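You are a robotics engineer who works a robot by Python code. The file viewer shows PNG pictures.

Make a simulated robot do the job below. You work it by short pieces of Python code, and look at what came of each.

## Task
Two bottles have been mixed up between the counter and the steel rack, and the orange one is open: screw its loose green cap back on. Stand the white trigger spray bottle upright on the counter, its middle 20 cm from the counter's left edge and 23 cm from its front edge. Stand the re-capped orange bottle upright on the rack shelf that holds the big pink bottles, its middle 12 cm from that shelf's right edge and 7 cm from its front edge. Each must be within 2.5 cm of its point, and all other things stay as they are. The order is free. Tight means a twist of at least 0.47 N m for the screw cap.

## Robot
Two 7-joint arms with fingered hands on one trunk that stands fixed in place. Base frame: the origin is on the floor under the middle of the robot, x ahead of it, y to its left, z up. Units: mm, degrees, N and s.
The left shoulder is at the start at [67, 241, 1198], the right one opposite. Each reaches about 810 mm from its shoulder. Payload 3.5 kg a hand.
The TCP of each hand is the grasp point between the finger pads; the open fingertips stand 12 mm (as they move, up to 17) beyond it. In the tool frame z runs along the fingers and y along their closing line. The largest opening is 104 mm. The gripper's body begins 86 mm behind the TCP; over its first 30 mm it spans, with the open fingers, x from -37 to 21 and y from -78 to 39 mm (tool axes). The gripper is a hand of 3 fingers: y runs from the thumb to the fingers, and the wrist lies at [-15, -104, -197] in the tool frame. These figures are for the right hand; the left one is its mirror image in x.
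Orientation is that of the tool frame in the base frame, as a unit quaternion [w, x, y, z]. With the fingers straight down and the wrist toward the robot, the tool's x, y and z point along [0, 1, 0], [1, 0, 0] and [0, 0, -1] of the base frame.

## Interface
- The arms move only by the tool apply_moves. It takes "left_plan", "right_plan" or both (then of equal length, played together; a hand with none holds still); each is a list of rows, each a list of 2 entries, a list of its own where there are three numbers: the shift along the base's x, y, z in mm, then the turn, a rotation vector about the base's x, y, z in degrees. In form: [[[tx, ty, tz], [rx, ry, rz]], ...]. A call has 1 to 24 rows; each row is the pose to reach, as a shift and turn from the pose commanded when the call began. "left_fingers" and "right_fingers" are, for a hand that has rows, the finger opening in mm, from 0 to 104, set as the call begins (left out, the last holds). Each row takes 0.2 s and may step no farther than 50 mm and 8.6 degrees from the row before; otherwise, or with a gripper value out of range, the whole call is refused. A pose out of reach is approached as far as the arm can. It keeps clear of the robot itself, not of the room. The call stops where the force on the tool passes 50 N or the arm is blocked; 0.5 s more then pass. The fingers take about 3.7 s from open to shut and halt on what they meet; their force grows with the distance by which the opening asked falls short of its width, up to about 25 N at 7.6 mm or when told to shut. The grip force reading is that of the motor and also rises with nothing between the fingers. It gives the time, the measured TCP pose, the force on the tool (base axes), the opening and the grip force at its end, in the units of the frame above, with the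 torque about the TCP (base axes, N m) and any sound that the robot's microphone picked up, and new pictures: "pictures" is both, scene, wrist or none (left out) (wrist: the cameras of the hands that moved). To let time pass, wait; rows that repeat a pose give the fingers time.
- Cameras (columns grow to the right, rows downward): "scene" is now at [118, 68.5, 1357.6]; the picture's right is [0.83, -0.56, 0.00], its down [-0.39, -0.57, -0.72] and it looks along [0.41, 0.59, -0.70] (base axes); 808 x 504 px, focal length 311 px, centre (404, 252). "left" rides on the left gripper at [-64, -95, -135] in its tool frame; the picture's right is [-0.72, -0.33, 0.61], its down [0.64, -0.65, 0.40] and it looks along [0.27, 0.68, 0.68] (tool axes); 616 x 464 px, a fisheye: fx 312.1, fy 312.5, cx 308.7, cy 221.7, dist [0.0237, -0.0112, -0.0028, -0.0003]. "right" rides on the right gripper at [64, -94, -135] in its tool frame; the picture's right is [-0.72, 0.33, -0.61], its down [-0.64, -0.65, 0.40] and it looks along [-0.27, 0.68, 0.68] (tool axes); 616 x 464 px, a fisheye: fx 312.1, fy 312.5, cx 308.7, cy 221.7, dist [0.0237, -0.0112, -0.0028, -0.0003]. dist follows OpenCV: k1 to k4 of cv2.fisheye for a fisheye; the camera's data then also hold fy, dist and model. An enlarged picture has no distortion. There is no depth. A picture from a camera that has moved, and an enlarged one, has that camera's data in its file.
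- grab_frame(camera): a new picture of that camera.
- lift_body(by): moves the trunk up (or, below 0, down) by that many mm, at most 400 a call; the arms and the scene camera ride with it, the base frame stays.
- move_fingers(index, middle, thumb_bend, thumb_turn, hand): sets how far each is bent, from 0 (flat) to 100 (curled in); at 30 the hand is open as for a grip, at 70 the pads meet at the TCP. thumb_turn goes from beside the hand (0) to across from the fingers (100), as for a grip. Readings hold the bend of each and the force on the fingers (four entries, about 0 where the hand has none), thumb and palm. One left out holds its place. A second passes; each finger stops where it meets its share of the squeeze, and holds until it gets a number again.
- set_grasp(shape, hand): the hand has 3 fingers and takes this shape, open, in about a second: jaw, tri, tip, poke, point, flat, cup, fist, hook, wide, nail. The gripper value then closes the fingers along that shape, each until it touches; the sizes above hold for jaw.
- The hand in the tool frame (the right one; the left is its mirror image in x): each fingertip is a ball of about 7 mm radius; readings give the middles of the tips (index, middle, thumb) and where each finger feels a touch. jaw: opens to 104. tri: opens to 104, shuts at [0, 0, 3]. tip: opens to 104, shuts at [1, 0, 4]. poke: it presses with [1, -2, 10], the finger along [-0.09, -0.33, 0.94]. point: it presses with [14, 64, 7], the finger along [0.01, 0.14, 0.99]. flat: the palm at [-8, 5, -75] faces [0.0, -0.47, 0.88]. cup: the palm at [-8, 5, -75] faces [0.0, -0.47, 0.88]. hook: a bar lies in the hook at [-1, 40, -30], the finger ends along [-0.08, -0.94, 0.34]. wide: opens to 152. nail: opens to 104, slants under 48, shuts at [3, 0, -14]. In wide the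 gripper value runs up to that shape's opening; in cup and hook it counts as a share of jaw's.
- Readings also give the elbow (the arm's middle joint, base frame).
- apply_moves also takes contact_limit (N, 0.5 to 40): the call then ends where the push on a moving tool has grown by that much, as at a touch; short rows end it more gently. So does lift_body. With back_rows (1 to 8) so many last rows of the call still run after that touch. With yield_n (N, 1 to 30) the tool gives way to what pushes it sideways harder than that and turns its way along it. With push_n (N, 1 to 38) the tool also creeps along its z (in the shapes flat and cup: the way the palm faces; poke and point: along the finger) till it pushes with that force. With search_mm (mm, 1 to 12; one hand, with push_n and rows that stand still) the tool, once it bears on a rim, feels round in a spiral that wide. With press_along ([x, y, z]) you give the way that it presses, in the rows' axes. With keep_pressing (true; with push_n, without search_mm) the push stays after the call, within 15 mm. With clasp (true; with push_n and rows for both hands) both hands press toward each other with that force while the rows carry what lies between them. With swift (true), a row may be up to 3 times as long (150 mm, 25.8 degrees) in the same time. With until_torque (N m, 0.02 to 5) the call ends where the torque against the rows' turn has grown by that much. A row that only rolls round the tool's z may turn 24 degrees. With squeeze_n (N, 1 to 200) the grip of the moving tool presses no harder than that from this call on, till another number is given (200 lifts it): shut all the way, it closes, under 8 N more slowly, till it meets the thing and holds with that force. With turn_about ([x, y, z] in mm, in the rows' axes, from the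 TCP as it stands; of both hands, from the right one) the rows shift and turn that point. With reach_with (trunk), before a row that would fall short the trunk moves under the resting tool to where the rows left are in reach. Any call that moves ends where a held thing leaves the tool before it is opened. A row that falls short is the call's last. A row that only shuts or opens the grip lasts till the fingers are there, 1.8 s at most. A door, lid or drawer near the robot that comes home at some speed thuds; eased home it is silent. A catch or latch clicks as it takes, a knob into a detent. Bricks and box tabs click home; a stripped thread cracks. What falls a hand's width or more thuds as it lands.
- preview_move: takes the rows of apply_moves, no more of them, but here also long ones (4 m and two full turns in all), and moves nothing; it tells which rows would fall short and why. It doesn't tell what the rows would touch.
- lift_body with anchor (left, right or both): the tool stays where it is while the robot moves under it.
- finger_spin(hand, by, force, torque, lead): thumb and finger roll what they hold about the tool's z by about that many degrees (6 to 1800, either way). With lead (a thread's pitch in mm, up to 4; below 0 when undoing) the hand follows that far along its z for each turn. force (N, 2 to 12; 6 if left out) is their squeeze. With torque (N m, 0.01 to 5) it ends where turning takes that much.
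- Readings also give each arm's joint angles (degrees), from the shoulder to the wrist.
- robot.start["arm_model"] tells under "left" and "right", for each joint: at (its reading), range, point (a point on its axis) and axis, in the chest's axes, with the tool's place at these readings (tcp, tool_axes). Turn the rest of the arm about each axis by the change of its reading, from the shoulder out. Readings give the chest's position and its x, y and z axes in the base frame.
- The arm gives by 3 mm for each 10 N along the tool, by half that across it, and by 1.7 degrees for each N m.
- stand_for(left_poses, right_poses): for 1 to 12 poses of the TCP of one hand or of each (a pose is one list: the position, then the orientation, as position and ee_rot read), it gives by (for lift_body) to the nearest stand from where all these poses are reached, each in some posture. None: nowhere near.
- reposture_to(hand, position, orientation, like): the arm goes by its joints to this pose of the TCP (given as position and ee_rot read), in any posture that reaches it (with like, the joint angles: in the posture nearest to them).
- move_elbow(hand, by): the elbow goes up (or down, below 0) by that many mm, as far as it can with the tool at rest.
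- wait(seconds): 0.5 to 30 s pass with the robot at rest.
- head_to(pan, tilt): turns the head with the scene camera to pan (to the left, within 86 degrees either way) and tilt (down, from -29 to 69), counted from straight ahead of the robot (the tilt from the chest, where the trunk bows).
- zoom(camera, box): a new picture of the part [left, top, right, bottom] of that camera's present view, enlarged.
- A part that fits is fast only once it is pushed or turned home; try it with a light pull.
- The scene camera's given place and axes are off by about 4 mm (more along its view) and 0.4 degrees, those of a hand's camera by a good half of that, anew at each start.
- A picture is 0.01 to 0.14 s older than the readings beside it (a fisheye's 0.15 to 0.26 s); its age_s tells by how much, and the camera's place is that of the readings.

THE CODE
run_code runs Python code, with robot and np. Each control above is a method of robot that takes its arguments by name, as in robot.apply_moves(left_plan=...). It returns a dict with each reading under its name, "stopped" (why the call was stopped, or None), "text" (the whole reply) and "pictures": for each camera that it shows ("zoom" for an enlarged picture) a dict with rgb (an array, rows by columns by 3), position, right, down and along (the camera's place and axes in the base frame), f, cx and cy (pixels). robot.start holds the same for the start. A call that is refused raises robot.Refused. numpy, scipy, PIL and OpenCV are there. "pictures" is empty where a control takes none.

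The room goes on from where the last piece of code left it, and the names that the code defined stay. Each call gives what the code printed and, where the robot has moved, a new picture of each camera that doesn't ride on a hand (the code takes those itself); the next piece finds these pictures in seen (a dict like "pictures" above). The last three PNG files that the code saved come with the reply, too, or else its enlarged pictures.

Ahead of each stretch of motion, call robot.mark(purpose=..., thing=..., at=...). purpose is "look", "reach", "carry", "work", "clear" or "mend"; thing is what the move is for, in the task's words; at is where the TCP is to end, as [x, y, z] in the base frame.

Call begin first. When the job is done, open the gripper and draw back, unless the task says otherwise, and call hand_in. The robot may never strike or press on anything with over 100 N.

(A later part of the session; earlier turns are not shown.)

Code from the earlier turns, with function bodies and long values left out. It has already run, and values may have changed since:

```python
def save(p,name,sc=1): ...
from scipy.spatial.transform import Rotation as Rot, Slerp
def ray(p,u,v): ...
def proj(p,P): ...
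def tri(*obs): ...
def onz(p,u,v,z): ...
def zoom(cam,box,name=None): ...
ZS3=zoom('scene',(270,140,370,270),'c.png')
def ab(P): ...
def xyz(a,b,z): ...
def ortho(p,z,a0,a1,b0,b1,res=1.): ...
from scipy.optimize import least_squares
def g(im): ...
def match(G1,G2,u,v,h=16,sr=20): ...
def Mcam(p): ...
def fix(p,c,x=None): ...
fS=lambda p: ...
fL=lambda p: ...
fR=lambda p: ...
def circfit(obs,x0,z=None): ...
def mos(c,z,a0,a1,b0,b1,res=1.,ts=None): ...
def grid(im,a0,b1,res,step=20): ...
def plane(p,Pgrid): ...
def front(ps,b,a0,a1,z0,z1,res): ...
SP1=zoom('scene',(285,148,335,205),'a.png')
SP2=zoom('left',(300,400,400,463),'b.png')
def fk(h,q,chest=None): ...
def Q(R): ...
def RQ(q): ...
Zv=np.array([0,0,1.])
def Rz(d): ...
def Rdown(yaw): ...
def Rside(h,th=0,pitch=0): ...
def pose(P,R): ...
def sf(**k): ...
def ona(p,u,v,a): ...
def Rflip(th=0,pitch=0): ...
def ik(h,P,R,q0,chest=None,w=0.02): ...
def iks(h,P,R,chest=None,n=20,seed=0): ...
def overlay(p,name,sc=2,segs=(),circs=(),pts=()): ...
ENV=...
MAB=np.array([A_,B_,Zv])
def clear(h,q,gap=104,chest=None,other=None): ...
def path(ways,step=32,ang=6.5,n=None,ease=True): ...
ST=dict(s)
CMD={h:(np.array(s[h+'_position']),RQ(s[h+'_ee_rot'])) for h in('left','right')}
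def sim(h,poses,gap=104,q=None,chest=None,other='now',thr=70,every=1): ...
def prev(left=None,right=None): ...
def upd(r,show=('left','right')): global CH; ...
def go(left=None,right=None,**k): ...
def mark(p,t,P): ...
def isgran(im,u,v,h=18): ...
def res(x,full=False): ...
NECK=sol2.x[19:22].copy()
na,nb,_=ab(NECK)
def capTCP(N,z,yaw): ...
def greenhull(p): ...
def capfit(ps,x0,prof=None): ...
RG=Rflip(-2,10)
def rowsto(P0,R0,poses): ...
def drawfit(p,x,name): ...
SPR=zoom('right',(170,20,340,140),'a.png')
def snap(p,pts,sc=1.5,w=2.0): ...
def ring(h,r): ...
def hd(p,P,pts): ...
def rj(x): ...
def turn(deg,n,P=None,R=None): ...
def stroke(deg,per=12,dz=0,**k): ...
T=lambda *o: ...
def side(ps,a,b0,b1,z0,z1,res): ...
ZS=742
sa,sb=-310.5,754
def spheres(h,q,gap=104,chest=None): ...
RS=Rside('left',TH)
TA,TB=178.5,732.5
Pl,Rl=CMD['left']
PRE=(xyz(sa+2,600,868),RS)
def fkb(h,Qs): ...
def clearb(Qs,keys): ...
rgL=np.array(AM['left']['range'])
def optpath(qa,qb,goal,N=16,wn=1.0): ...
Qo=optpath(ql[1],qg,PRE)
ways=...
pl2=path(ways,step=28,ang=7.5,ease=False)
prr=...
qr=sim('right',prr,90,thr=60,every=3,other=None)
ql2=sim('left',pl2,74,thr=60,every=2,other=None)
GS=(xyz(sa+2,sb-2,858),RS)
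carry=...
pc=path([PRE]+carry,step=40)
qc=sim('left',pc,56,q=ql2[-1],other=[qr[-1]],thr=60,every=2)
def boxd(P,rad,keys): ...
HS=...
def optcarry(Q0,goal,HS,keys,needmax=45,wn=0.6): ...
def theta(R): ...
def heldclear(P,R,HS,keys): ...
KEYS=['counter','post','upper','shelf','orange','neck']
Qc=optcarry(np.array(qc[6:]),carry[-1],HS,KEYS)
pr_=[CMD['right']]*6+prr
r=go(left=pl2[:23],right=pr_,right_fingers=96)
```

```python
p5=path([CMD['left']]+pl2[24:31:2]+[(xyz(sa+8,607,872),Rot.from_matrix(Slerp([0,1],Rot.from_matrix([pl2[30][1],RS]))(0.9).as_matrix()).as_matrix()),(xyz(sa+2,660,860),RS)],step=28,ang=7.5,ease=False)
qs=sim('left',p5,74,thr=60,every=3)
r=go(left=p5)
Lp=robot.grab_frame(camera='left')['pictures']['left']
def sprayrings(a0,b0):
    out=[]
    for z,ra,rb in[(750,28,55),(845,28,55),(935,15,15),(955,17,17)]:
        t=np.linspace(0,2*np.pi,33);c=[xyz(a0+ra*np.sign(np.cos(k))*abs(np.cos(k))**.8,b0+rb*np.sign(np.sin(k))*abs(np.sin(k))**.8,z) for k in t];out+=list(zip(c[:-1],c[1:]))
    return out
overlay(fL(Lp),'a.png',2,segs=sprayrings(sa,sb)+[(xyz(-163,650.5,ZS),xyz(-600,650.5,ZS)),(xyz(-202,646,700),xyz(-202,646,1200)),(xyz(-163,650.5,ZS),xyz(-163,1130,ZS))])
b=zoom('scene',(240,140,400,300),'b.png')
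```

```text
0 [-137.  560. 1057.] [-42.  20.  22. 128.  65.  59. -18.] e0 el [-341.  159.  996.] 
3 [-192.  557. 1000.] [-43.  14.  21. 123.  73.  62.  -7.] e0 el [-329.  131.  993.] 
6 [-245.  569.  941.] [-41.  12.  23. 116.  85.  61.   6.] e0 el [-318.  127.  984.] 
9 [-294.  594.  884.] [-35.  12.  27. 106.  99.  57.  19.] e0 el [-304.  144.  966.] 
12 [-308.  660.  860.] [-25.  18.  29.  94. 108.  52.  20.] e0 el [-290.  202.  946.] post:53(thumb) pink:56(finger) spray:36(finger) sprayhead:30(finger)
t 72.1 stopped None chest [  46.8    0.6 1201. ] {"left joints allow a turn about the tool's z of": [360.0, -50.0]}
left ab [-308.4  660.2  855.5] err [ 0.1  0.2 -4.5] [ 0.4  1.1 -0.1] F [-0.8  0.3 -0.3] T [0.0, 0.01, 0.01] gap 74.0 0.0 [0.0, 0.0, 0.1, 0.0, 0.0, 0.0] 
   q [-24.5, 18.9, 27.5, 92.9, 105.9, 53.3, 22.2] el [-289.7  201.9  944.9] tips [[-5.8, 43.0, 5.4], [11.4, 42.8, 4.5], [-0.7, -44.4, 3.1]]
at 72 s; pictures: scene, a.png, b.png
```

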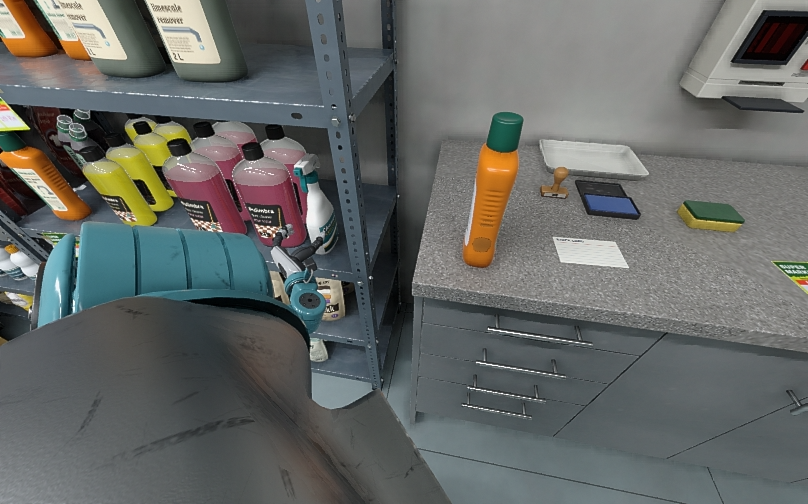

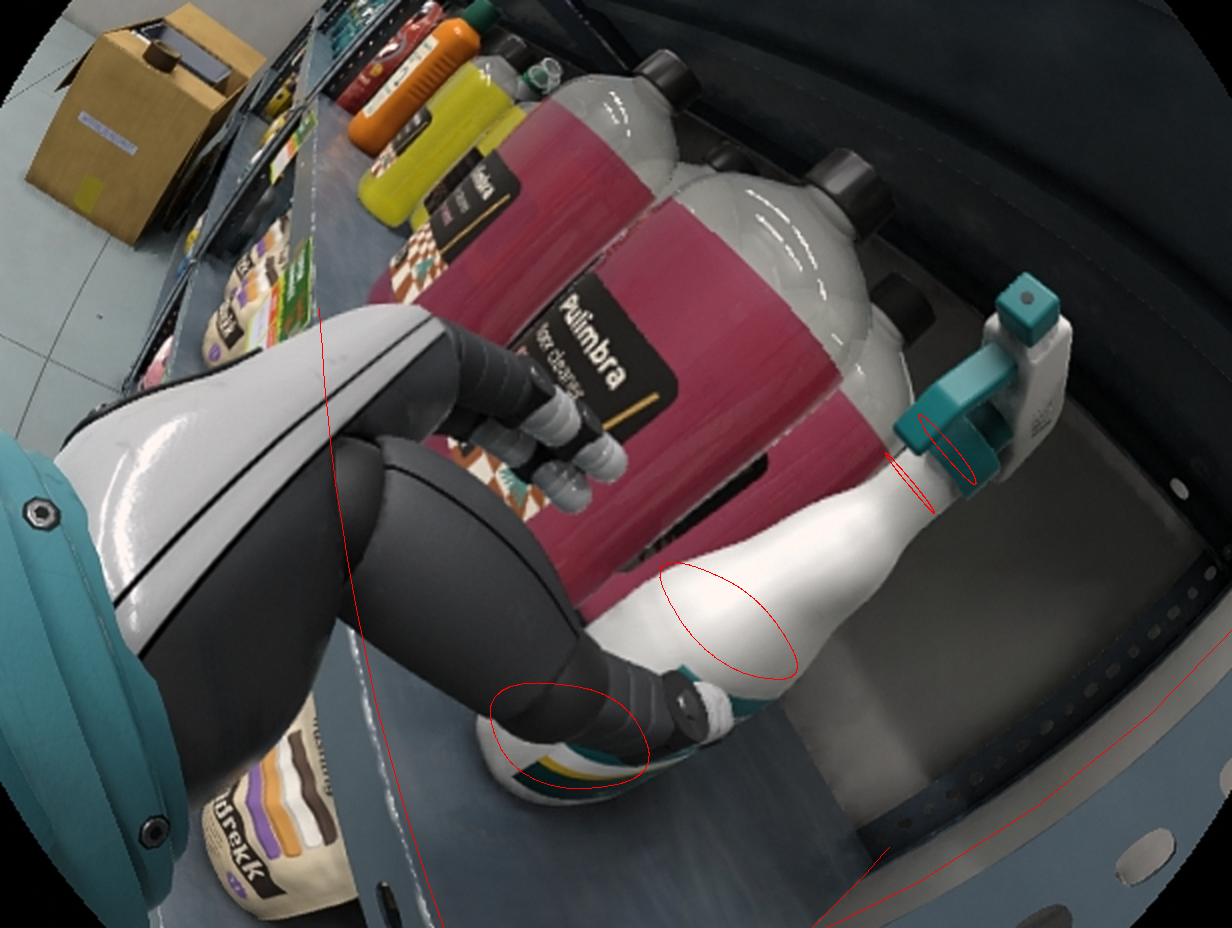

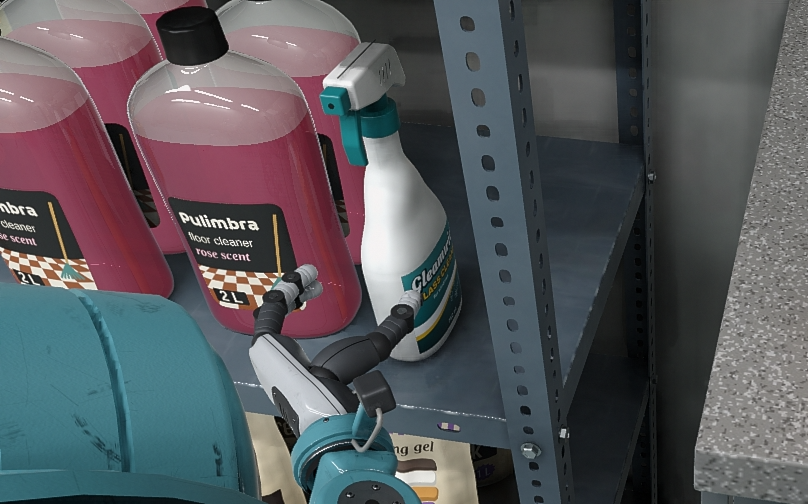

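```python
h=lambda u,v:((u+.5)/2-.5,(v+.5)/2-.5)
print('nozzle',T((fS(SP1),288,226),(fL(SP2),356/2,857/2),(fL(Lp),*h(1026,297))),T((fS(SP1),288,226),(fL(Lp),*h(1026,297)),(fR(SPR),484.5,451)))
print('label top',T((fS(ZS3),401,340),(fL(SP2),834/2,534/2),(fL(Lp),*h(683,665))))
print('label bot',T((fS(ZS3),423,434),(fL(SP2),1031/2,476/2),(fL(Lp),*h(512,778))))
zz=[zoom('left',bx) for bx in[(220,260,440,420),(380,120,560,320),(150,300,330,463),(300,300,560,463)]]
ps=[fL(z) for z in zz]
front(ps,754,-440,-220,700,1060,0.4).save('a.png')
grid(mos('left',ZS,-420,-140,620,880,0.4,zz),-420,880,0.4).save('b.png')
```

```text
nozzle [array([-309.6,  693.1, 1000. ]), array([0.8, 1.4, 2.2])] [array([-309.4,  696. , 1000.4]), array([2.9, 0.9, 2.2])]
label top [array([-294.6,  703.9,  837.5]), array([1.6, 1.8, 2.8])]
label bot [array([-294.3,  702.5,  750.6]), array([2.6, 1.7, 4. ])]
at 72 s; pictures: a.png, b.png
```

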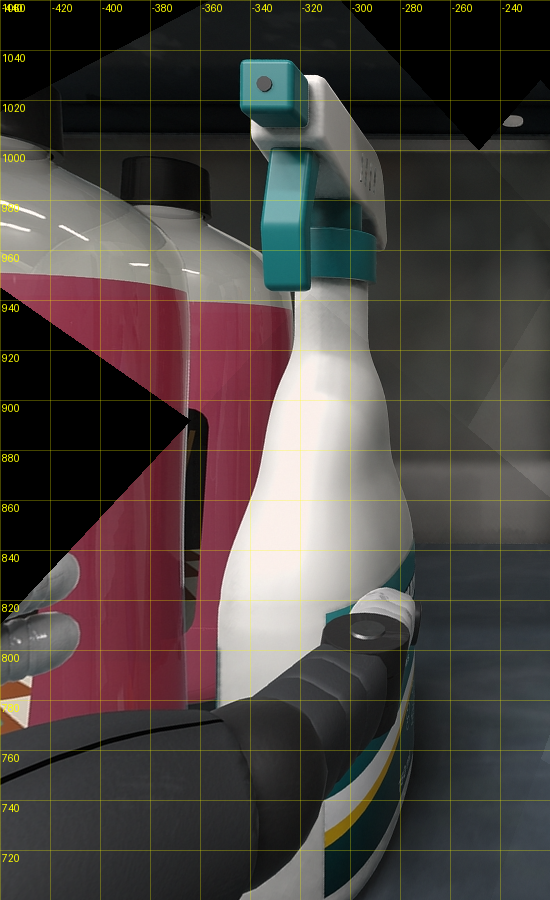

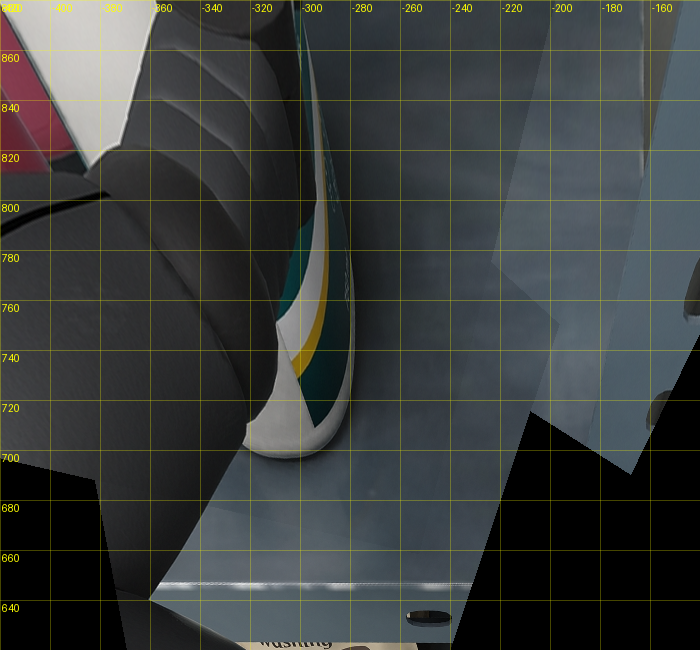

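```python
GS=(xyz(-309.5,750,854),RS)
p6=path([CMD['left'],(xyz(-308,710,856),RS),GS],step=16)
mark('reach','white trigger spray bottle',GS[0])
r=go(left=p6)
b=zoom('scene',(240,140,400,300),'b.png');a=zoom('left',(200,130,500,430),'a.png')
```

```text
t 73.7 stopped None chest [  47.     0.9 1200.9] {"left joints allow a turn about the tool's z of": [60.0, -40.0]}
left ab [-309.2  750.3  851. ] err [ 0.3  0.3 -3. ] [ 0.3  1.2 -0.1] F [ 0.1 -0.1 -0.1] T [0.03, 0.0, -0.01] gap 74.0 0.0 [0.0, 0.0, 0.1, 0.0, 0.1, 0.0] 
   q [-9.1, 28.0, 25.7, 73.0, 105.6, 48.2, 24.5] el [-268.8  288.2  942.3] tips [[-5.8, 43.0, 5.4], [11.4, 42.8, 4.5], [-0.7, -44.4, 3.1]]
at 74 s; pictures: scene, b.png, a.png
```

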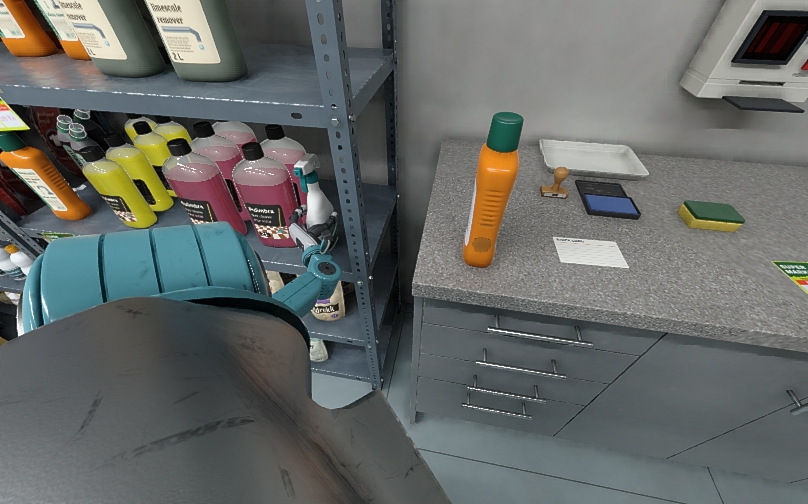

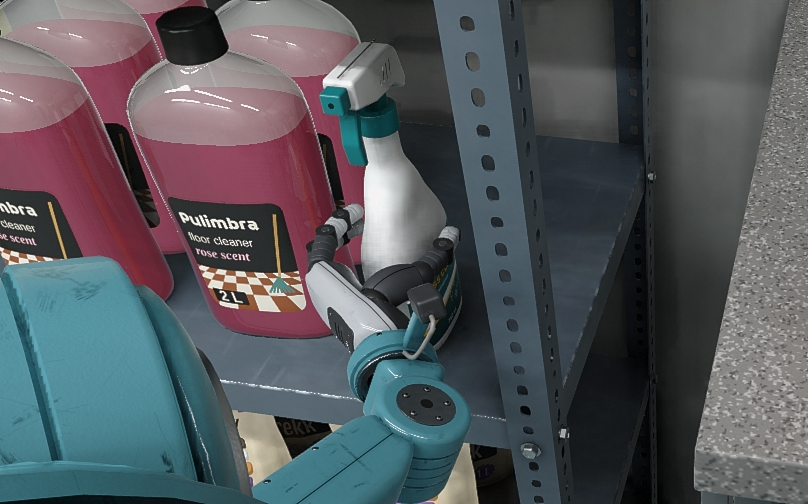

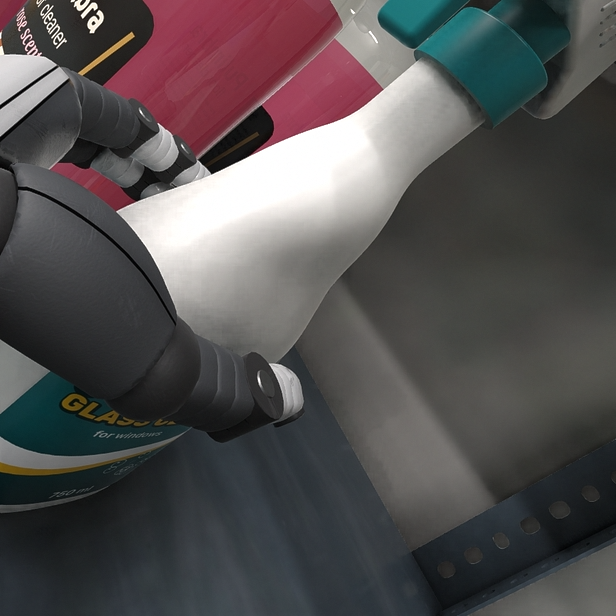

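```python
r=go(left=[CMD['left']],left_fingers=0,squeeze_n=200)
b=zoom('scene',(240,140,400,300),'b.png');aG=zoom('left',(200,130,500,430),'a.png')
PG=np.array(ST['left_position']);RGs=RQ(ST['left_ee_rot']);LG=robot.grab_frame(camera='left')['pictures']['left']
Qc=optcarry(np.array(qc[6:]),(xyz(TA-2,TB,1040),Rside('left',0)),HS,KEYS,needmax=50)
ways=[]
for q in Qc:
    t,Rt,pt,_=fk('left',q);ways.append((t,Rside('left',theta(Rt))));print(q.round(),ab(t).round(),'th %.0f'%theta(Rt),{k:v for k,v in heldclear(t,Rt,HS,KEYS).items() if v<60})
prev([(xyz(-309,748,874),RS)]+ways)
```

```text
t 75.8 stopped None chest [  46.9    0.8 1201. ] {'left_mean force': [0.0, 0.28, 0.23], 'left_touch': [[-5.3, 24.9, 3.5], [11.2, 27.5, 3.6], [-0.2, -27.4, 3.0]], 'right_mean force': [-0.14, -0.08, -0.03], "left joints allow a turn about the tool's z of": [60.0, -40.0]}
left ab [-308.9  750.5  850.4] err [ 0.6  0.5 -3.6] [ 0.3  1.2 -0.1] F [-0.8  0.9  1.3] T [0.06, -0.05, -0.01] gap 44.3 24.1 [15.5, 8.4, 0.0, 0.0, 23.2, 0.0] 
   q [-9.1, 27.9, 25.7, 73.2, 105.7, 48.2, 24.3] el [-268.8  288.2  942.3] tips [[-6.4, 29.2, 4.7], [10.4, 31.3, 3.7], [-0.2, -33.5, 2.7]]
cost 1145.3111775936327
[-20.  18.  34.  95. 111.  47.  13.] [-310.  686.  883.] th -5 {'shelf': 20}
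[-22.  13.  33. 103. 112.  56.   7.] [-311.  649.  894.] th 2 {'shelf': 31}
[-22.   8.  32. 110. 111.  65.   2.] [-306.  615.  909.] th 9 {'upper': 55, 'shelf': 46}
[-21.   4.  29. 117. 108.  73.  -4.] [-291.  587.  926.] th 15 {'upper': 49}
[-18.   2.  26. 122. 104.  81. -10.] [-269.  566.  950.] th 20 {'upper': 49}
[-13.   0.  22. 127.  99.  88. -18.] [-243.  552.  978.] th 24 {'post': 54, 'upper': 53}
[ -7.  -0.  17. 130.  93.  94. -26.] [-215.  544. 1009.] th 27 {'post': 50}
[  0.   0.  12. 131.  86.  98. -34.] [-183.  542. 1042.] th 29 {'post': 50}
[  8.   0.   6. 131.  80. 101. -42.] [-147.  542. 1074.] th 29 {'post': 50}
[ 15.  -0.  -1. 131.  75. 102. -50.] [-107.  538. 1107.] th 26 {}
[ 20.  -1. -11. 132.  72. 104. -57.] [ -58.  524. 1135.] th 19 {}
[ 24.  -1. -27. 134.  71. 107. -64.] [  11.  496. 1156.] th 6 {'orange': 41, 'neck': 59}
[ 29.  -1. -42. 134.  86. 107. -63.] [ 124.  472. 1165.] th -21 {'orange': 39}
[ 32.  -1. -42. 129.  99. 103. -58.] [ 187.  481. 1163.] th -32 {}
[ 35.  -2. -40. 121. 103. 101. -52.] [ 224.  502. 1156.] th -33 {}
[ 38.  -2. -37. 111. 105.  99. -46.] [ 247.  530. 1146.] th -31 {}
[ 41.  -2. -35. 102. 106.  98. -40.] [ 261.  561. 1134.] th -28 {}
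[ 44.  -2. -32.  93. 106.  96. -34.] [ 265.  595. 1120.] th -24 {}
[ 47.  -2. -30.  84. 107.  95. -29.] [ 264.  628. 1105.] th -20 {}
[ 49.  -1. -27.  76. 107.  94. -23.] [ 255.  661. 1090.] th -17 {'counter': 57}
[ 52.   0. -25.  68. 107.  94. -18.] [ 239.  691. 1074.] th -12 {'counter': 41}
[ 53.   2. -23.  61. 107.  95. -13.] [ 212.  716. 1058.] th -7 {'counter': 25}
[ 54.   3. -21.  54. 106.  97.  -9.] [ 177.  733. 1041.] th -0 {'counter': 8, 'orange': 56}
every row is in reach
left fingertips at the last pose, as now bent (base frame): [[625.0, 416.0, 1045.0], [623.0, 417.0, 1028.0], [668.0, 371.0, 1038.0]]
at 76 s; pictures: scene, b.png, a.png
```

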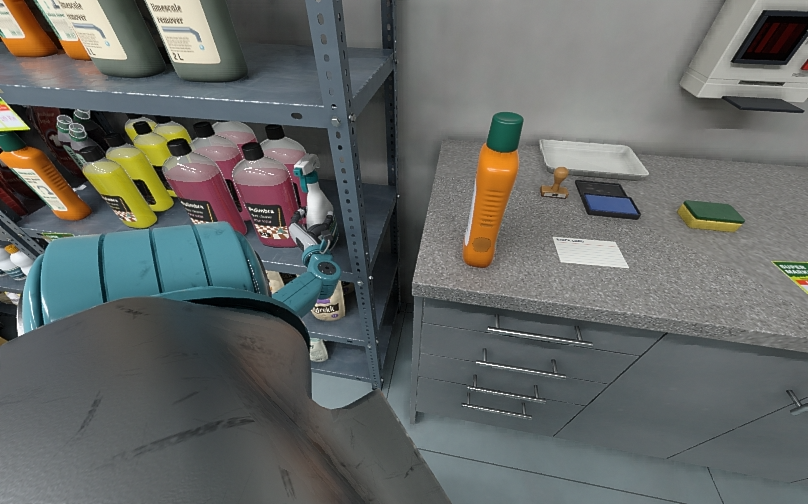

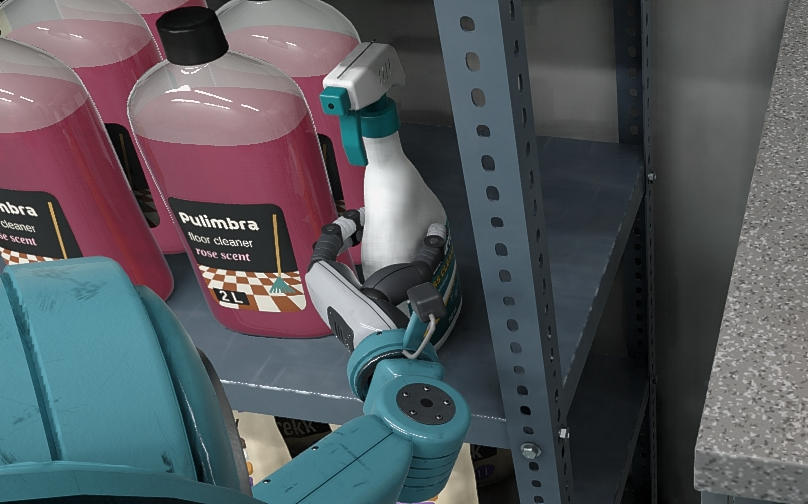

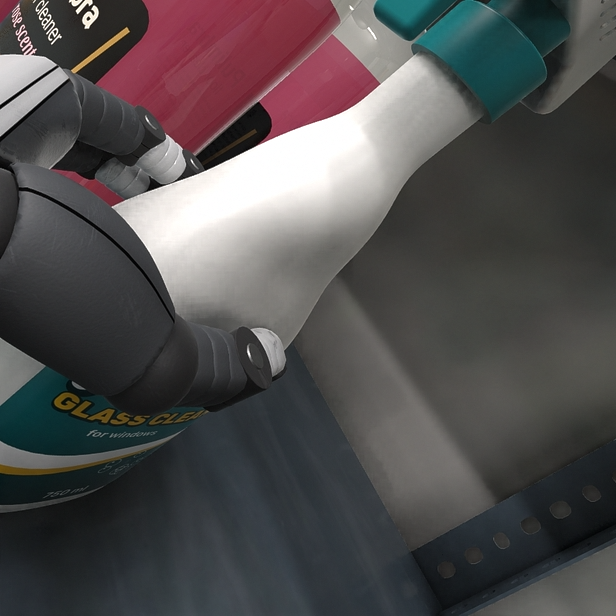

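```python
mark('carry','white trigger spray bottle',xyz(TA,TB,1024))
p7=[(xyz(-309.5,750,860),RS),(xyz(-309,749,870),RS)]+path([(xyz(-309,749,870),RS),(xyz(-307,735,882),RS),(xyz(-306,686,890),Rside('left',-3))]+ways[1:4],step=22,ang=4)
r=go(left=p7)
a=zoom('left',(200,130,500,430),'a.png')
w2=[CMD['left']]+ways[4:11]+[(xyz(0,494,1155),Rside('left',7)),(xyz(62,471,1162),Rside('left',-6)),(xyz(124,464,1165),Rside('left',-19))]+ways[13:-1]
p8=path(w2,step=30,ang=5);print(len(p8))
qs=sim('left',p8,56,thr=50,every=2)
print([min(heldclear(P,R,HS,KEYS).values()) for P,R in p8])
prev(p8[1::2]+[p8[-1],ways[-1]])
```

```text
t 78.3 stopped None chest [  47.2    1.3 1200.6] {'left_touch': [[-5.7, 24.2, 4.4], [11.6, 27.3, 4.0], [0.8, -27.9, 2.6]], "left joints allow a turn about the tool's z of": [360.0, -60.0]}
left ab [-290.8  586.6  923.8] err [ 0.1 -0.  -2.6] [-0.4  1.  -0. ] F [-0.7  0.  -7.7] T [-0.01, 0.02, 0.02] gap 43.4 25.3 [15.7, 8.3, 0.0, 0.1, 23.5, 0.0] 
   q [-24.8, 12.4, 23.3, 116.4, 111.7, 82.3, -0.3] el [-271.   171.5  938.8] tips [[-6.4, 29.2, 4.7], [11.9, 31.3, 4.7], [-0.2, -33.5, 2.7]]
32
0 [-278.  573.  940.] [-23.  10.  22. 121. 110.  87.  -5.] e0 el [-258.  175.  930.] 
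2 [-249.  555.  972.] [-17.   8.  18. 126. 103.  95. -14.] e0 el [-227.  183.  915.] 
4 [-216.  545. 1008.] [ -9.   6.  14. 130.  95. 101. -25.] e0 el [-192.  203.  903.] 
6 [-178.  542. 1046.] [  0.   5.   8. 131.  87. 104. -36.] e0 el [-150.  231.  896.] 
8 [-135.  541. 1085.] [ 10.   3.   2. 132.  80. 104. -46.] e0 el [-105.  257.  898.] 
10 [ -83.  532. 1122.] [ 17.  -1.  -6. 132.  73. 102. -54.] e0 el [-61. 268. 905.] 
12 [ -28.  509. 1147.] [ 20.  -6. -17. 134.  69. 100. -59.] e0 el [-31. 255. 912.] 
14 [  27.  482. 1159.] [ 20. -10. -28. 135.  69.  98. -62.] e0 el [-16. 233. 915.] 
16 [  84.  467. 1163.] [ 20. -12. -35. 134.  72.  96. -62.] e0 el [ -6. 221. 919.] 
18 [ 140.  466. 1165.] [ 21. -13. -38. 132.  81.  93. -61.] e0 el [  1. 220. 922.] 
20 [ 195.  484. 1162.] [ 24. -13. -35. 128.  93.  87. -58.] e0 el [  8. 233. 926.] 
22 [ 243.  523. 1148.] [ 30. -13. -29. 113.  96.  85. -50.] e0 el [ 32. 255. 940.] 
24 [ 263.  574. 1128.] [ 37. -13. -24.  98.  96.  85. -40.] e0 el [ 48. 281. 956.] 
26 [ 264.  624. 1107.] [ 42. -11. -19.  85.  96.  85. -32.] e0 el [ 57. 307. 971.] 
28 [ 253.  667. 1087.] [ 47.  -8. -15.  74.  96.  85. -24.] e0 el [ 61. 330. 985.] 
30 [ 229.  702. 1067.] [ 50.  -6. -13.  65.  95.  87. -17.] e0 el [ 61. 349. 996.] orange:44(finger)
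31 [ 212.  716. 1058.] [ 51.  -5. -11.  61.  95.  88. -15.] e0 el [  59.  357. 1000.] orange:34(finger)
[49, 49, 52, 52, 50, 49, 50, 50, 52, 63, 84, 97, 73, 52, 38, 34, 37, 42, 53, 65, 81, 96, 101, 103, 95, 85, 74, 64, 54, 44, 34, 25]
every row is in reach
left fingertips at the last pose, as now bent (base frame): [[625.0, 416.0, 1045.0], [623.0, 418.0, 1027.0], [668.0, 371.0, 1038.0]]
at 78 s; pictures: scene, a.png
```

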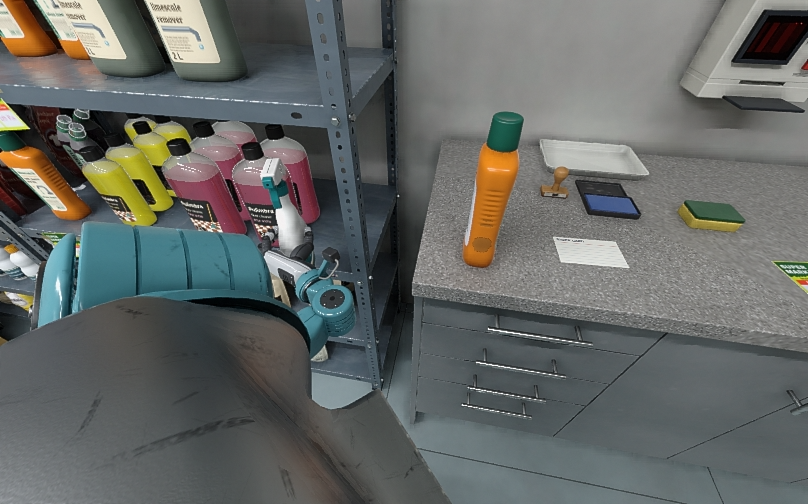

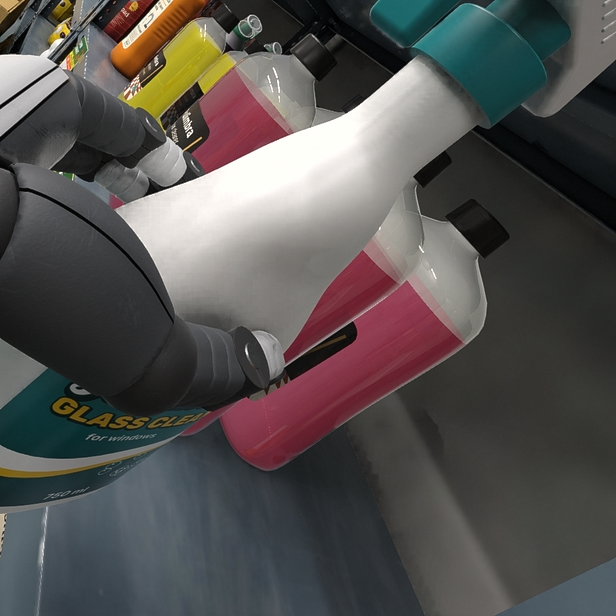

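```python
r=go(left=p8[:12])
if not r['stopped'] and np.linalg.norm(np.array(r['left_position'])-p8[11][0])<10:
    pv=robot.preview_move(left_plan=rowsto(*CMD['left'],p8[12:]))['text'];print(pv)
    if 'every row' in pv: r=go(left=p8[12:])
a=zoom('left',(200,130,500,430),'a.png');b=zoom('scene',(420,70,700,320),'b.png')
save(robot.grab_frame(camera='right')['pictures']['right'],'c.png',1.5)
```

```text
t 81.2 stopped None chest [  47.2    1.5 1201. ] {'left_touch': [[-4.7, 24.0, 4.0], [11.9, 27.8, 4.0], [0.6, -28.5, 3.4]], "left joints allow a turn about the tool's z of": [80.0, -60.0]}
left ab [ -56.8  522.1 1133.9] err [-1.6 -0.6 -2.6] [-0.4  1.  -0.1] F [-0.1  0.4 -8.9] T [0.0, 0.03, 0.02] gap 43.4 24.7 [15.8, 8.3, 0.0, 0.0, 23.5, 0.0] 
   q [19.2, 0.3, -12.9, 133.0, 71.8, 105.0, -58.3] el [-58.3 276.3 905.9] tips [[-6.4, 29.2, 4.7], [11.9, 31.3, 4.7], [-0.2, -33.5, 2.7]]
every row is in reach
left fingertips at the last pose, as now bent (base frame): [[641.0, 381.0, 1062.0], [640.0, 382.0, 1044.0], [678.0, 331.0, 1054.0]]
t 86.4 stopped None chest [  48.5    1.1 1200.2] {'left_touch': [[-5.0, 25.0, 3.8], [12.3, 26.6, 4.8], [0.9, -27.7, 3.2]], "left joints allow a turn about the tool's z of": [180.0, -130.0]}
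left ab [ 212.4  715.2 1055.8] err [ 0.2 -0.3 -2. ] [0.3 1.2 0.1] F [-0.2  0.2 -7.8] T [-0.01, 0.01, -0.05] gap 43.3 24.9 [15.6, 8.5, 0.1, 0.1, 23.5, 0.0] 
   q [53.2, 2.0, -24.3, 60.5, 106.8, 95.2, -13.3] el [  43.3  382.5 1006.2] tips [[-6.4, 29.2, 4.7], [11.9, 31.3, 4.7], [-0.2, -33.5, 2.7]]
at 86 s; pictures: scene, a.png, b.png, c.png
```

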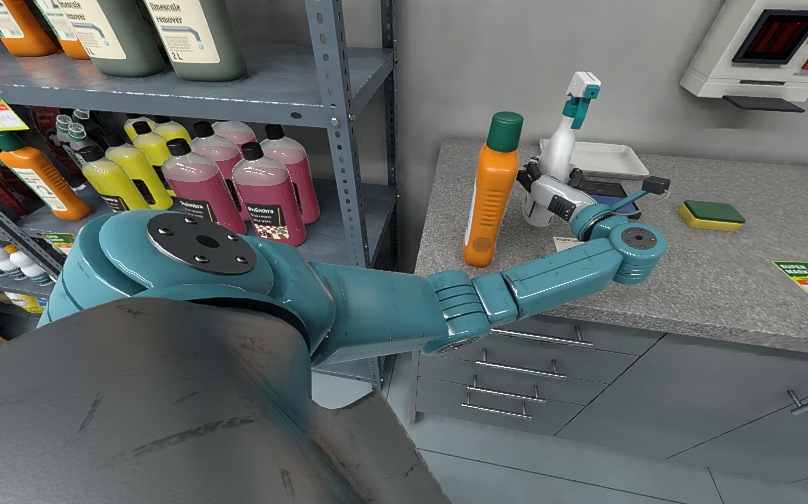

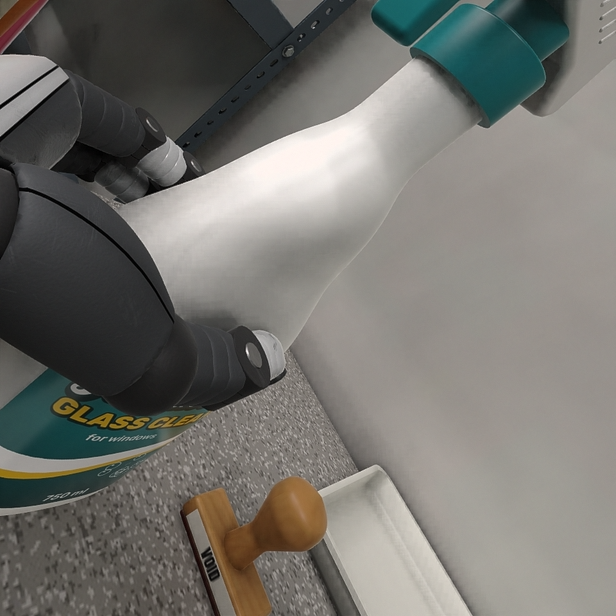

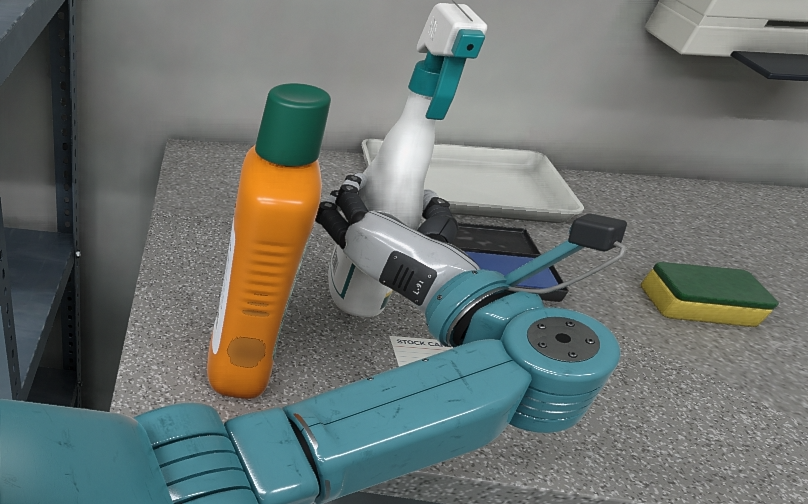

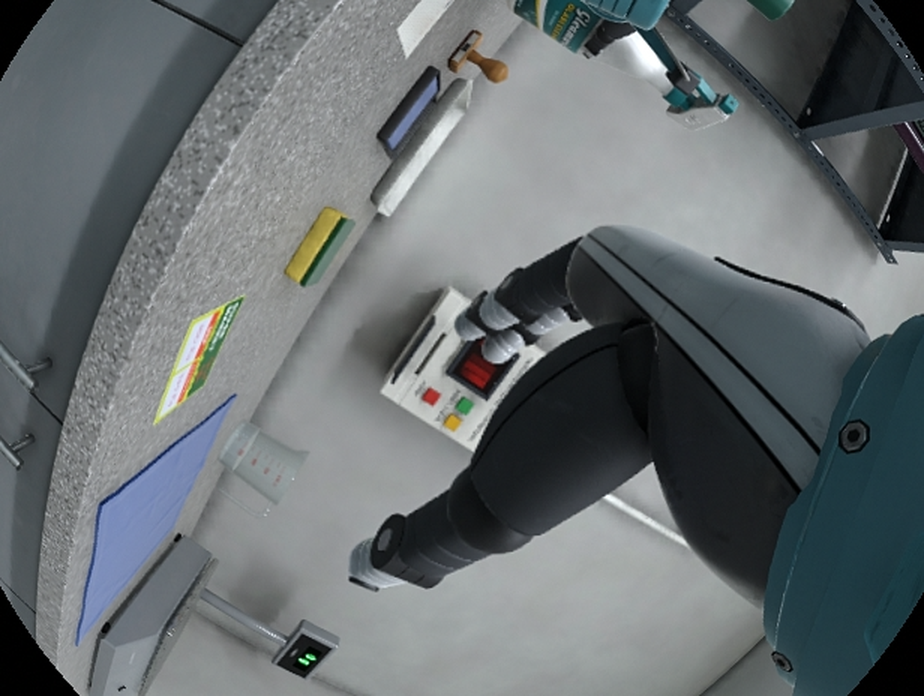

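```python
RP=Rside('left',5);PP=xyz(TA+2,TB-1,1036)
p9=path([CMD['left'],(PP,RP)],step=10,ang=3)
qs=sim('left',p9+[(PP-Zv*14,RP)],56,thr=60,every=2);pv=robot.preview_move(left_plan=rowsto(*CMD['left'],p9+[(PP-Zv*20,RP)]))['text'];print(pv)
print('open',clear('left',qs[-1],78)['orange'])
if 'every row' in pv and clear('left',qs[-1],78)['orange'][0]>10:
    r=go(left=p9)
    r=go(left=[(PP-Zv*d,RP) for d in np.arange(3,25,3)],contact_limit=6)
    a=zoom('left',(200,130,500,430),'a.png');b=zoom('scene',(420,70,700,320),'b.png')
```

```text
0 [ 207.  718. 1054.] [ 54.   2. -23.  59. 107.  96. -12.] e0 el [  47.  384. 1008.] orange:31(finger) neck:56(finger)
2 [ 193.  725. 1044.] [ 57.   1. -22.  51. 106.  99.  -7.] e0 el [  57.  388. 1021.] orange:25(finger) neck:58(finger)
4 [ 180.  731. 1036.] [ 60.  -0. -21.  42. 106. 101.  -2.] e0 el [  67.  393. 1037.] counter:59(body) orange:21(finger)
5 [ 180.  731. 1022.] [ 61.  -1. -21.  38. 106. 100.   1.] e0 el [  70.  391. 1038.] counter:45(body) orange:21(finger)
every row is in reach
left fingertips at the last pose, as now bent (base frame): [[625.0, 411.0, 1020.0], [623.0, 412.0, 1002.0], [672.0, 370.0, 1013.0]]
open (np.float64(19.27019443492106), 'finger')
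t 87.8 stopped None chest [  48.5    1.1 1200.2] {'left_touch': [[-4.4, 24.7, 4.0], [12.9, 26.1, 4.0], [0.5, -28.2, 2.0]], "left joints allow a turn about the tool's z of": [180.0, -140.0]}
left ab [ 181.4  731.3 1033.4] err [ 0.9 -0.2 -2.6] [0.1 1.2 0.2] F [-0.3  0.6 -7.8] T [0.01, 0.04, 0.0] gap 43.3 24.7 [15.7, 8.5, 0.0, 0.0, 23.4, 0.1] 
   q [60.8, -0.7, -20.4, 39.7, 104.7, 100.5, -2.1] el [  72.   390.7 1037.5] tips [[-6.4, 29.2, 4.7], [11.9, 31.3, 4.7], [-0.2, -33.5, 2.7]]
t 89.6 stopped stopped in row 7 (left hand): the force on the tool changed by as much as was asked; the commanded pose now lies on the row's line, as far along as the tool got chest [  48.1    0.8 1200.2] {'left_touch': [[-5.9, 25.0, 3.5], [10.4, 27.0, 4.0], [0.1, -28.0, 3.0]], "left joints allow a turn about the tool's z of": [170.0, -140.0], 'stopped in row 7 (left hand)': "the force on the tool changed by as much as was asked; the commanded pose now lies on the row's line, as far along as the tool got"}
left ab [ 180.7  730.2 1022.2] err [0. 0. 0.] [0. 0. 0.] F [ 0.2  0.4 -3.2] T [0.02, 0.05, 0.01] gap 43.3 24.8 [15.9, 8.3, 0.1, 0.0, 24.1, 0.1] 
   q [61.2, -1.3, -19.7, 36.2, 104.4, 99.7, 0.7] el [  72.8  388.6 1042.3] tips [[-6.4, 29.2, 4.7], [11.8, 31.2, 4.7], [-1.4, -32.4, 3.3]]
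at 90 s; pictures: scene, a.png, b.png
```

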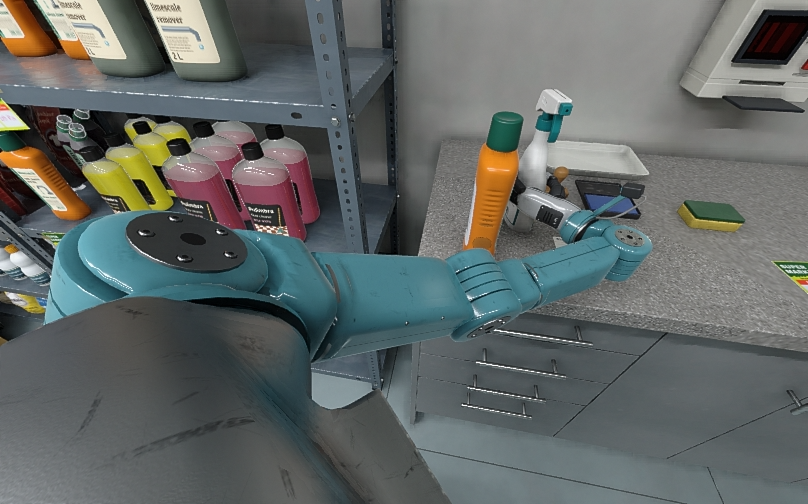

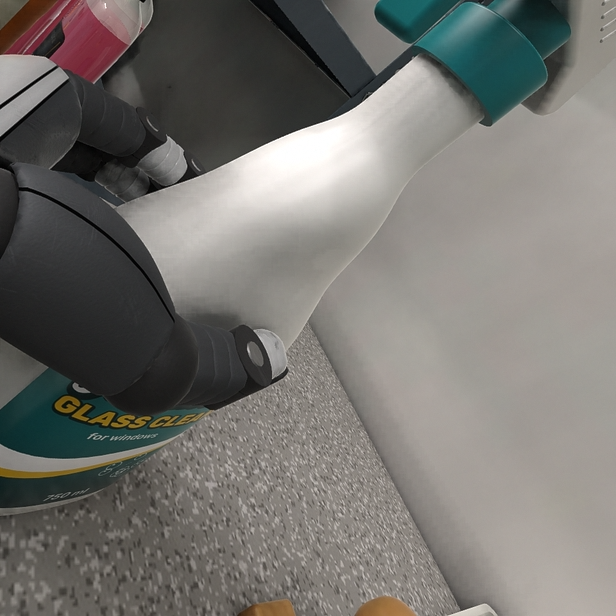

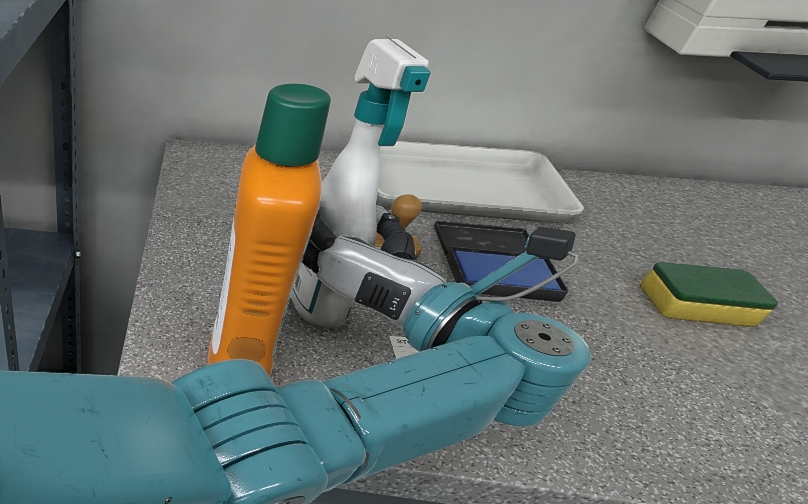

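```python
CMD['left']=(np.r_[PP[:2],ST['left_position'][2]],RP)
SPc=np.array([180.5,733.]);SPh=10.
def outline(c,ra,rb,hd_,e):
    t=np.linspace(0,2*np.pi,200);p=np.c_[ra*np.sign(np.cos(t))*abs(np.cos(t))**e,rb*np.sign(np.sin(t))*abs(np.sin(t))**e]
    return p@Rz(hd_)[:2,:2].T+c
OS=outline(SPc,29,55,SPh,.75);OO=outline(np.array([95.5,606.5]),30.5,46,-2,.55)
def hand2d(P,R,gap):
    y=gap/2+7;ch=[[((y,4),8),((64-(59-y)*.5,-35),10),((28,-86),13),((-20,-135),15)],[((-y,3),9),((-54+(59-y)*.5,-50),14),((-55,-105),23)]];o=[]
    for c in ch:
        for (p0,r0),(p1,r1) in zip(c[:-1],c[1:]):
            for f in np.linspace(0,1,8):
                p=np.array(p0)*(1-f)+np.array(p1)*f;o.append(np.r_[ab(P+R@np.r_[0,p])[:2],r0*(1-f)+r1*f])
    o=np.array(o);return [round(float((np.linalg.norm(o[:,None,:2]-O_[None],axis=2).min(1)-o[:,2]).min())) for O_ in(OS,OO)]
S_=lambda t:Rside('left',t)
RO=S_(-4)
p10=path([CMD['left'],(xyz(189,708,1030),S_(5)),(xyz(201,675,1042),S_(4)),(xyz(222,635,1055),S_(0)),(xyz(222,580,1068),S_(-6)),(xyz(190,526,1076),S_(-10)),(xyz(140,512,1080),S_(-10)),(xyz(103,520,1080),S_(-7)),(xyz(93,542,1079),RO)],step=17)
print(len(p10),[hand2d(P,R,86) for P,R in [CMD['left']]+p10])
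ENV['spray']=([150,680,800],[211,788,1055],27);ENV['sprayhead']=([165,672,1030],[205,770,1190],8)
qs=sim('left',p10,86,thr=0,every=3);prev(p10[::2]+[p10[-1],(xyz(94,603,1079),RO)])
```

```text
21 [[9, 19], [11, 16], [9, 13], [8, 9], [9, 8], [12, 11], [17, 19], [27, 26], [43, 26], [60, 27], [77, 31], [96, 35], [115, 33], [131, 29], [143, 26], [154, 25], [163, 27], [162, 28], [159, 30], [155, 32], [147, 30], [133, 24]]
0 [ 185.  720. 1026.] [ 59.  -2. -20.  41. 104. 101.  -1.] e0 el [  69.  384. 1032.] 
3 [ 198.  683. 1039.] [ 55.  -3. -22.  52. 102. 106.  -8.] e0 el [  67.  368. 1014.] 
6 [ 221.  640. 1053.] [ 51.  -6. -26.  62. 100. 108. -14.] e0 el [  67.  348. 1000.] 
9 [ 222.  584. 1067.] [ 43.  -5. -32.  80.  96. 110. -25.] e0 el [ 45. 325. 969.] 
12 [ 196.  531. 1075.] [ 35.  -3. -37.  98.  92. 112. -34.] e0 el [ 14. 305. 941.] 
15 [ 148.  512. 1080.] [ 28.   1. -39. 112.  89. 113. -40.] e0 el [-25. 301. 923.] 
18 [ 104.  519. 1080.] [ 25.   6. -37. 119.  88. 114. -42.] e0 el [-54. 307. 916.] 
20 [  93.  542. 1079.] [ 26.   7. -33. 117.  90. 114. -41.] e0 el [-55. 317. 919.] 
every row is in reach
left fingertips at the last pose, as now bent (base frame): [[477.0, 384.0, 1085.0], [475.0, 386.0, 1068.0], [517.0, 337.0, 1078.0]]
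at 90 s; pictures: scene
```

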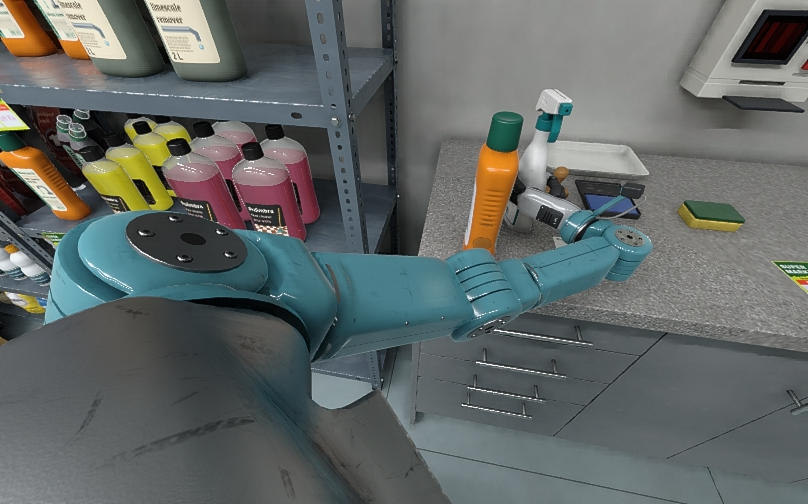

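```python
p10=path([CMD['left'],(xyz(189,712,1040),S_(5)),(xyz(206,680,1058),S_(5)),(xyz(226,638,1066),S_(1)),(xyz(224,580,1072),S_(-7)),(xyz(190,526,1078),S_(-13)),(xyz(140,510,1080),S_(-13)),(xyz(102,520,1080),S_(-8)),(xyz(92,542,1079),RO)],step=18)
print(len(p10),[hand2d(P,R,84) for P,R in [CMD['left']]+p10])
mark('clear','white trigger spray bottle',p10[6][0])
r=go(left=[CMD['left']],left_fingers=84)
print(hand2d(np.array(ST['left_position']),RQ(ST['left_ee_rot']),ST['left_finger_gap']))
if ST['left_finger_gap']>78 and np.linalg.norm(np.array(ST['left_position'])[:2]-CMD['left'][0][:2])<4:
    mark('reach','orange bottle',xyz(94,603,1079))
    r=go(left=p10)
Lp=robot.grab_frame(camera='left')['pictures']['left']
def rings(O_,zs): 
    o=[]
    for z in zs:
        c=[xyz(a_,b_,z) for a_,b_ in O_[::4]];c.append(c[0]);o+=list(zip(c[:-1],c[1:]))
    return o
overlay(fL(Lp),'a.png',2,segs=rings(OO,[925,1090])+rings(OS,[918]),circs=[(NECK+[0,0,-36],Zv,23.5)])
b=zoom('scene',(420,70,700,320));overlay(fS(b),'b.png',2,segs=rings(OO,[925])+rings(OS,[918]),circs=[(NECK+[0,0,-36],Zv,23.5)])
```

```text
20 [[8, 19], [10, 17], [7, 15], [4, 14], [3, 14], [5, 18], [13, 26], [28, 32], [46, 31], [65, 31], [83, 35], [103, 36], [122, 32], [135, 27], [148, 25], [160, 26], [167, 28], [162, 29], [157, 31], [148, 30], [133, 24]]
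t 91.8 stopped None chest [  47.2    0.1 1200. ] {'left_mean force': [-0.12, 0.0, -0.61], 'right_mean force': [0.02, -0.01, 0.2], "left joints allow a turn about the tool's z of": [180.0, -140.0]}
left ab [ 181.4  730.5 1020.4] err [ 0.9 -1.  -1.8] [0.1 1.1 0.1] F [ 0.7 -0.8 -0.6] T [-0.03, -0.01, 0.01] gap 85.5 0.1 [0.0, 0.0, 0.0, 0.0, 0.1, 0.0] 
   q [61.3, -1.4, -19.7, 35.6, 104.4, 99.6, 1.2] el [  72.   389.1 1041.4] tips [[-5.9, 49.2, 3.8], [11.0, 48.9, 4.4], [0.6, -50.0, 3.7]]
[9, 19]
t 96.3 stopped None chest [  47.2    0.  1200. ] {"left joints allow a turn about the tool's z of": [140.0, -60.0]}
left ab [  91.6  542.8 1079.1] err [-0.4  0.8  0.1] [0.2 0.9 0.2] F [-0.2 -0.1  0.1] T [-0.02, 0.02, -0.05] gap 85.5 0.1 [0.0, 0.0, 0.0, 0.0, 0.1, 0.1] 
   q [23.5, 4.2, -29.9, 116.3, 88.0, 109.3, -41.0] el [-51.3 301.9 915.1] tips [[-5.9, 49.2, 3.8], [11.0, 48.9, 4.4], [0.6, -50.0, 3.7]]
at 96 s; pictures: scene, a.png, b.png
```

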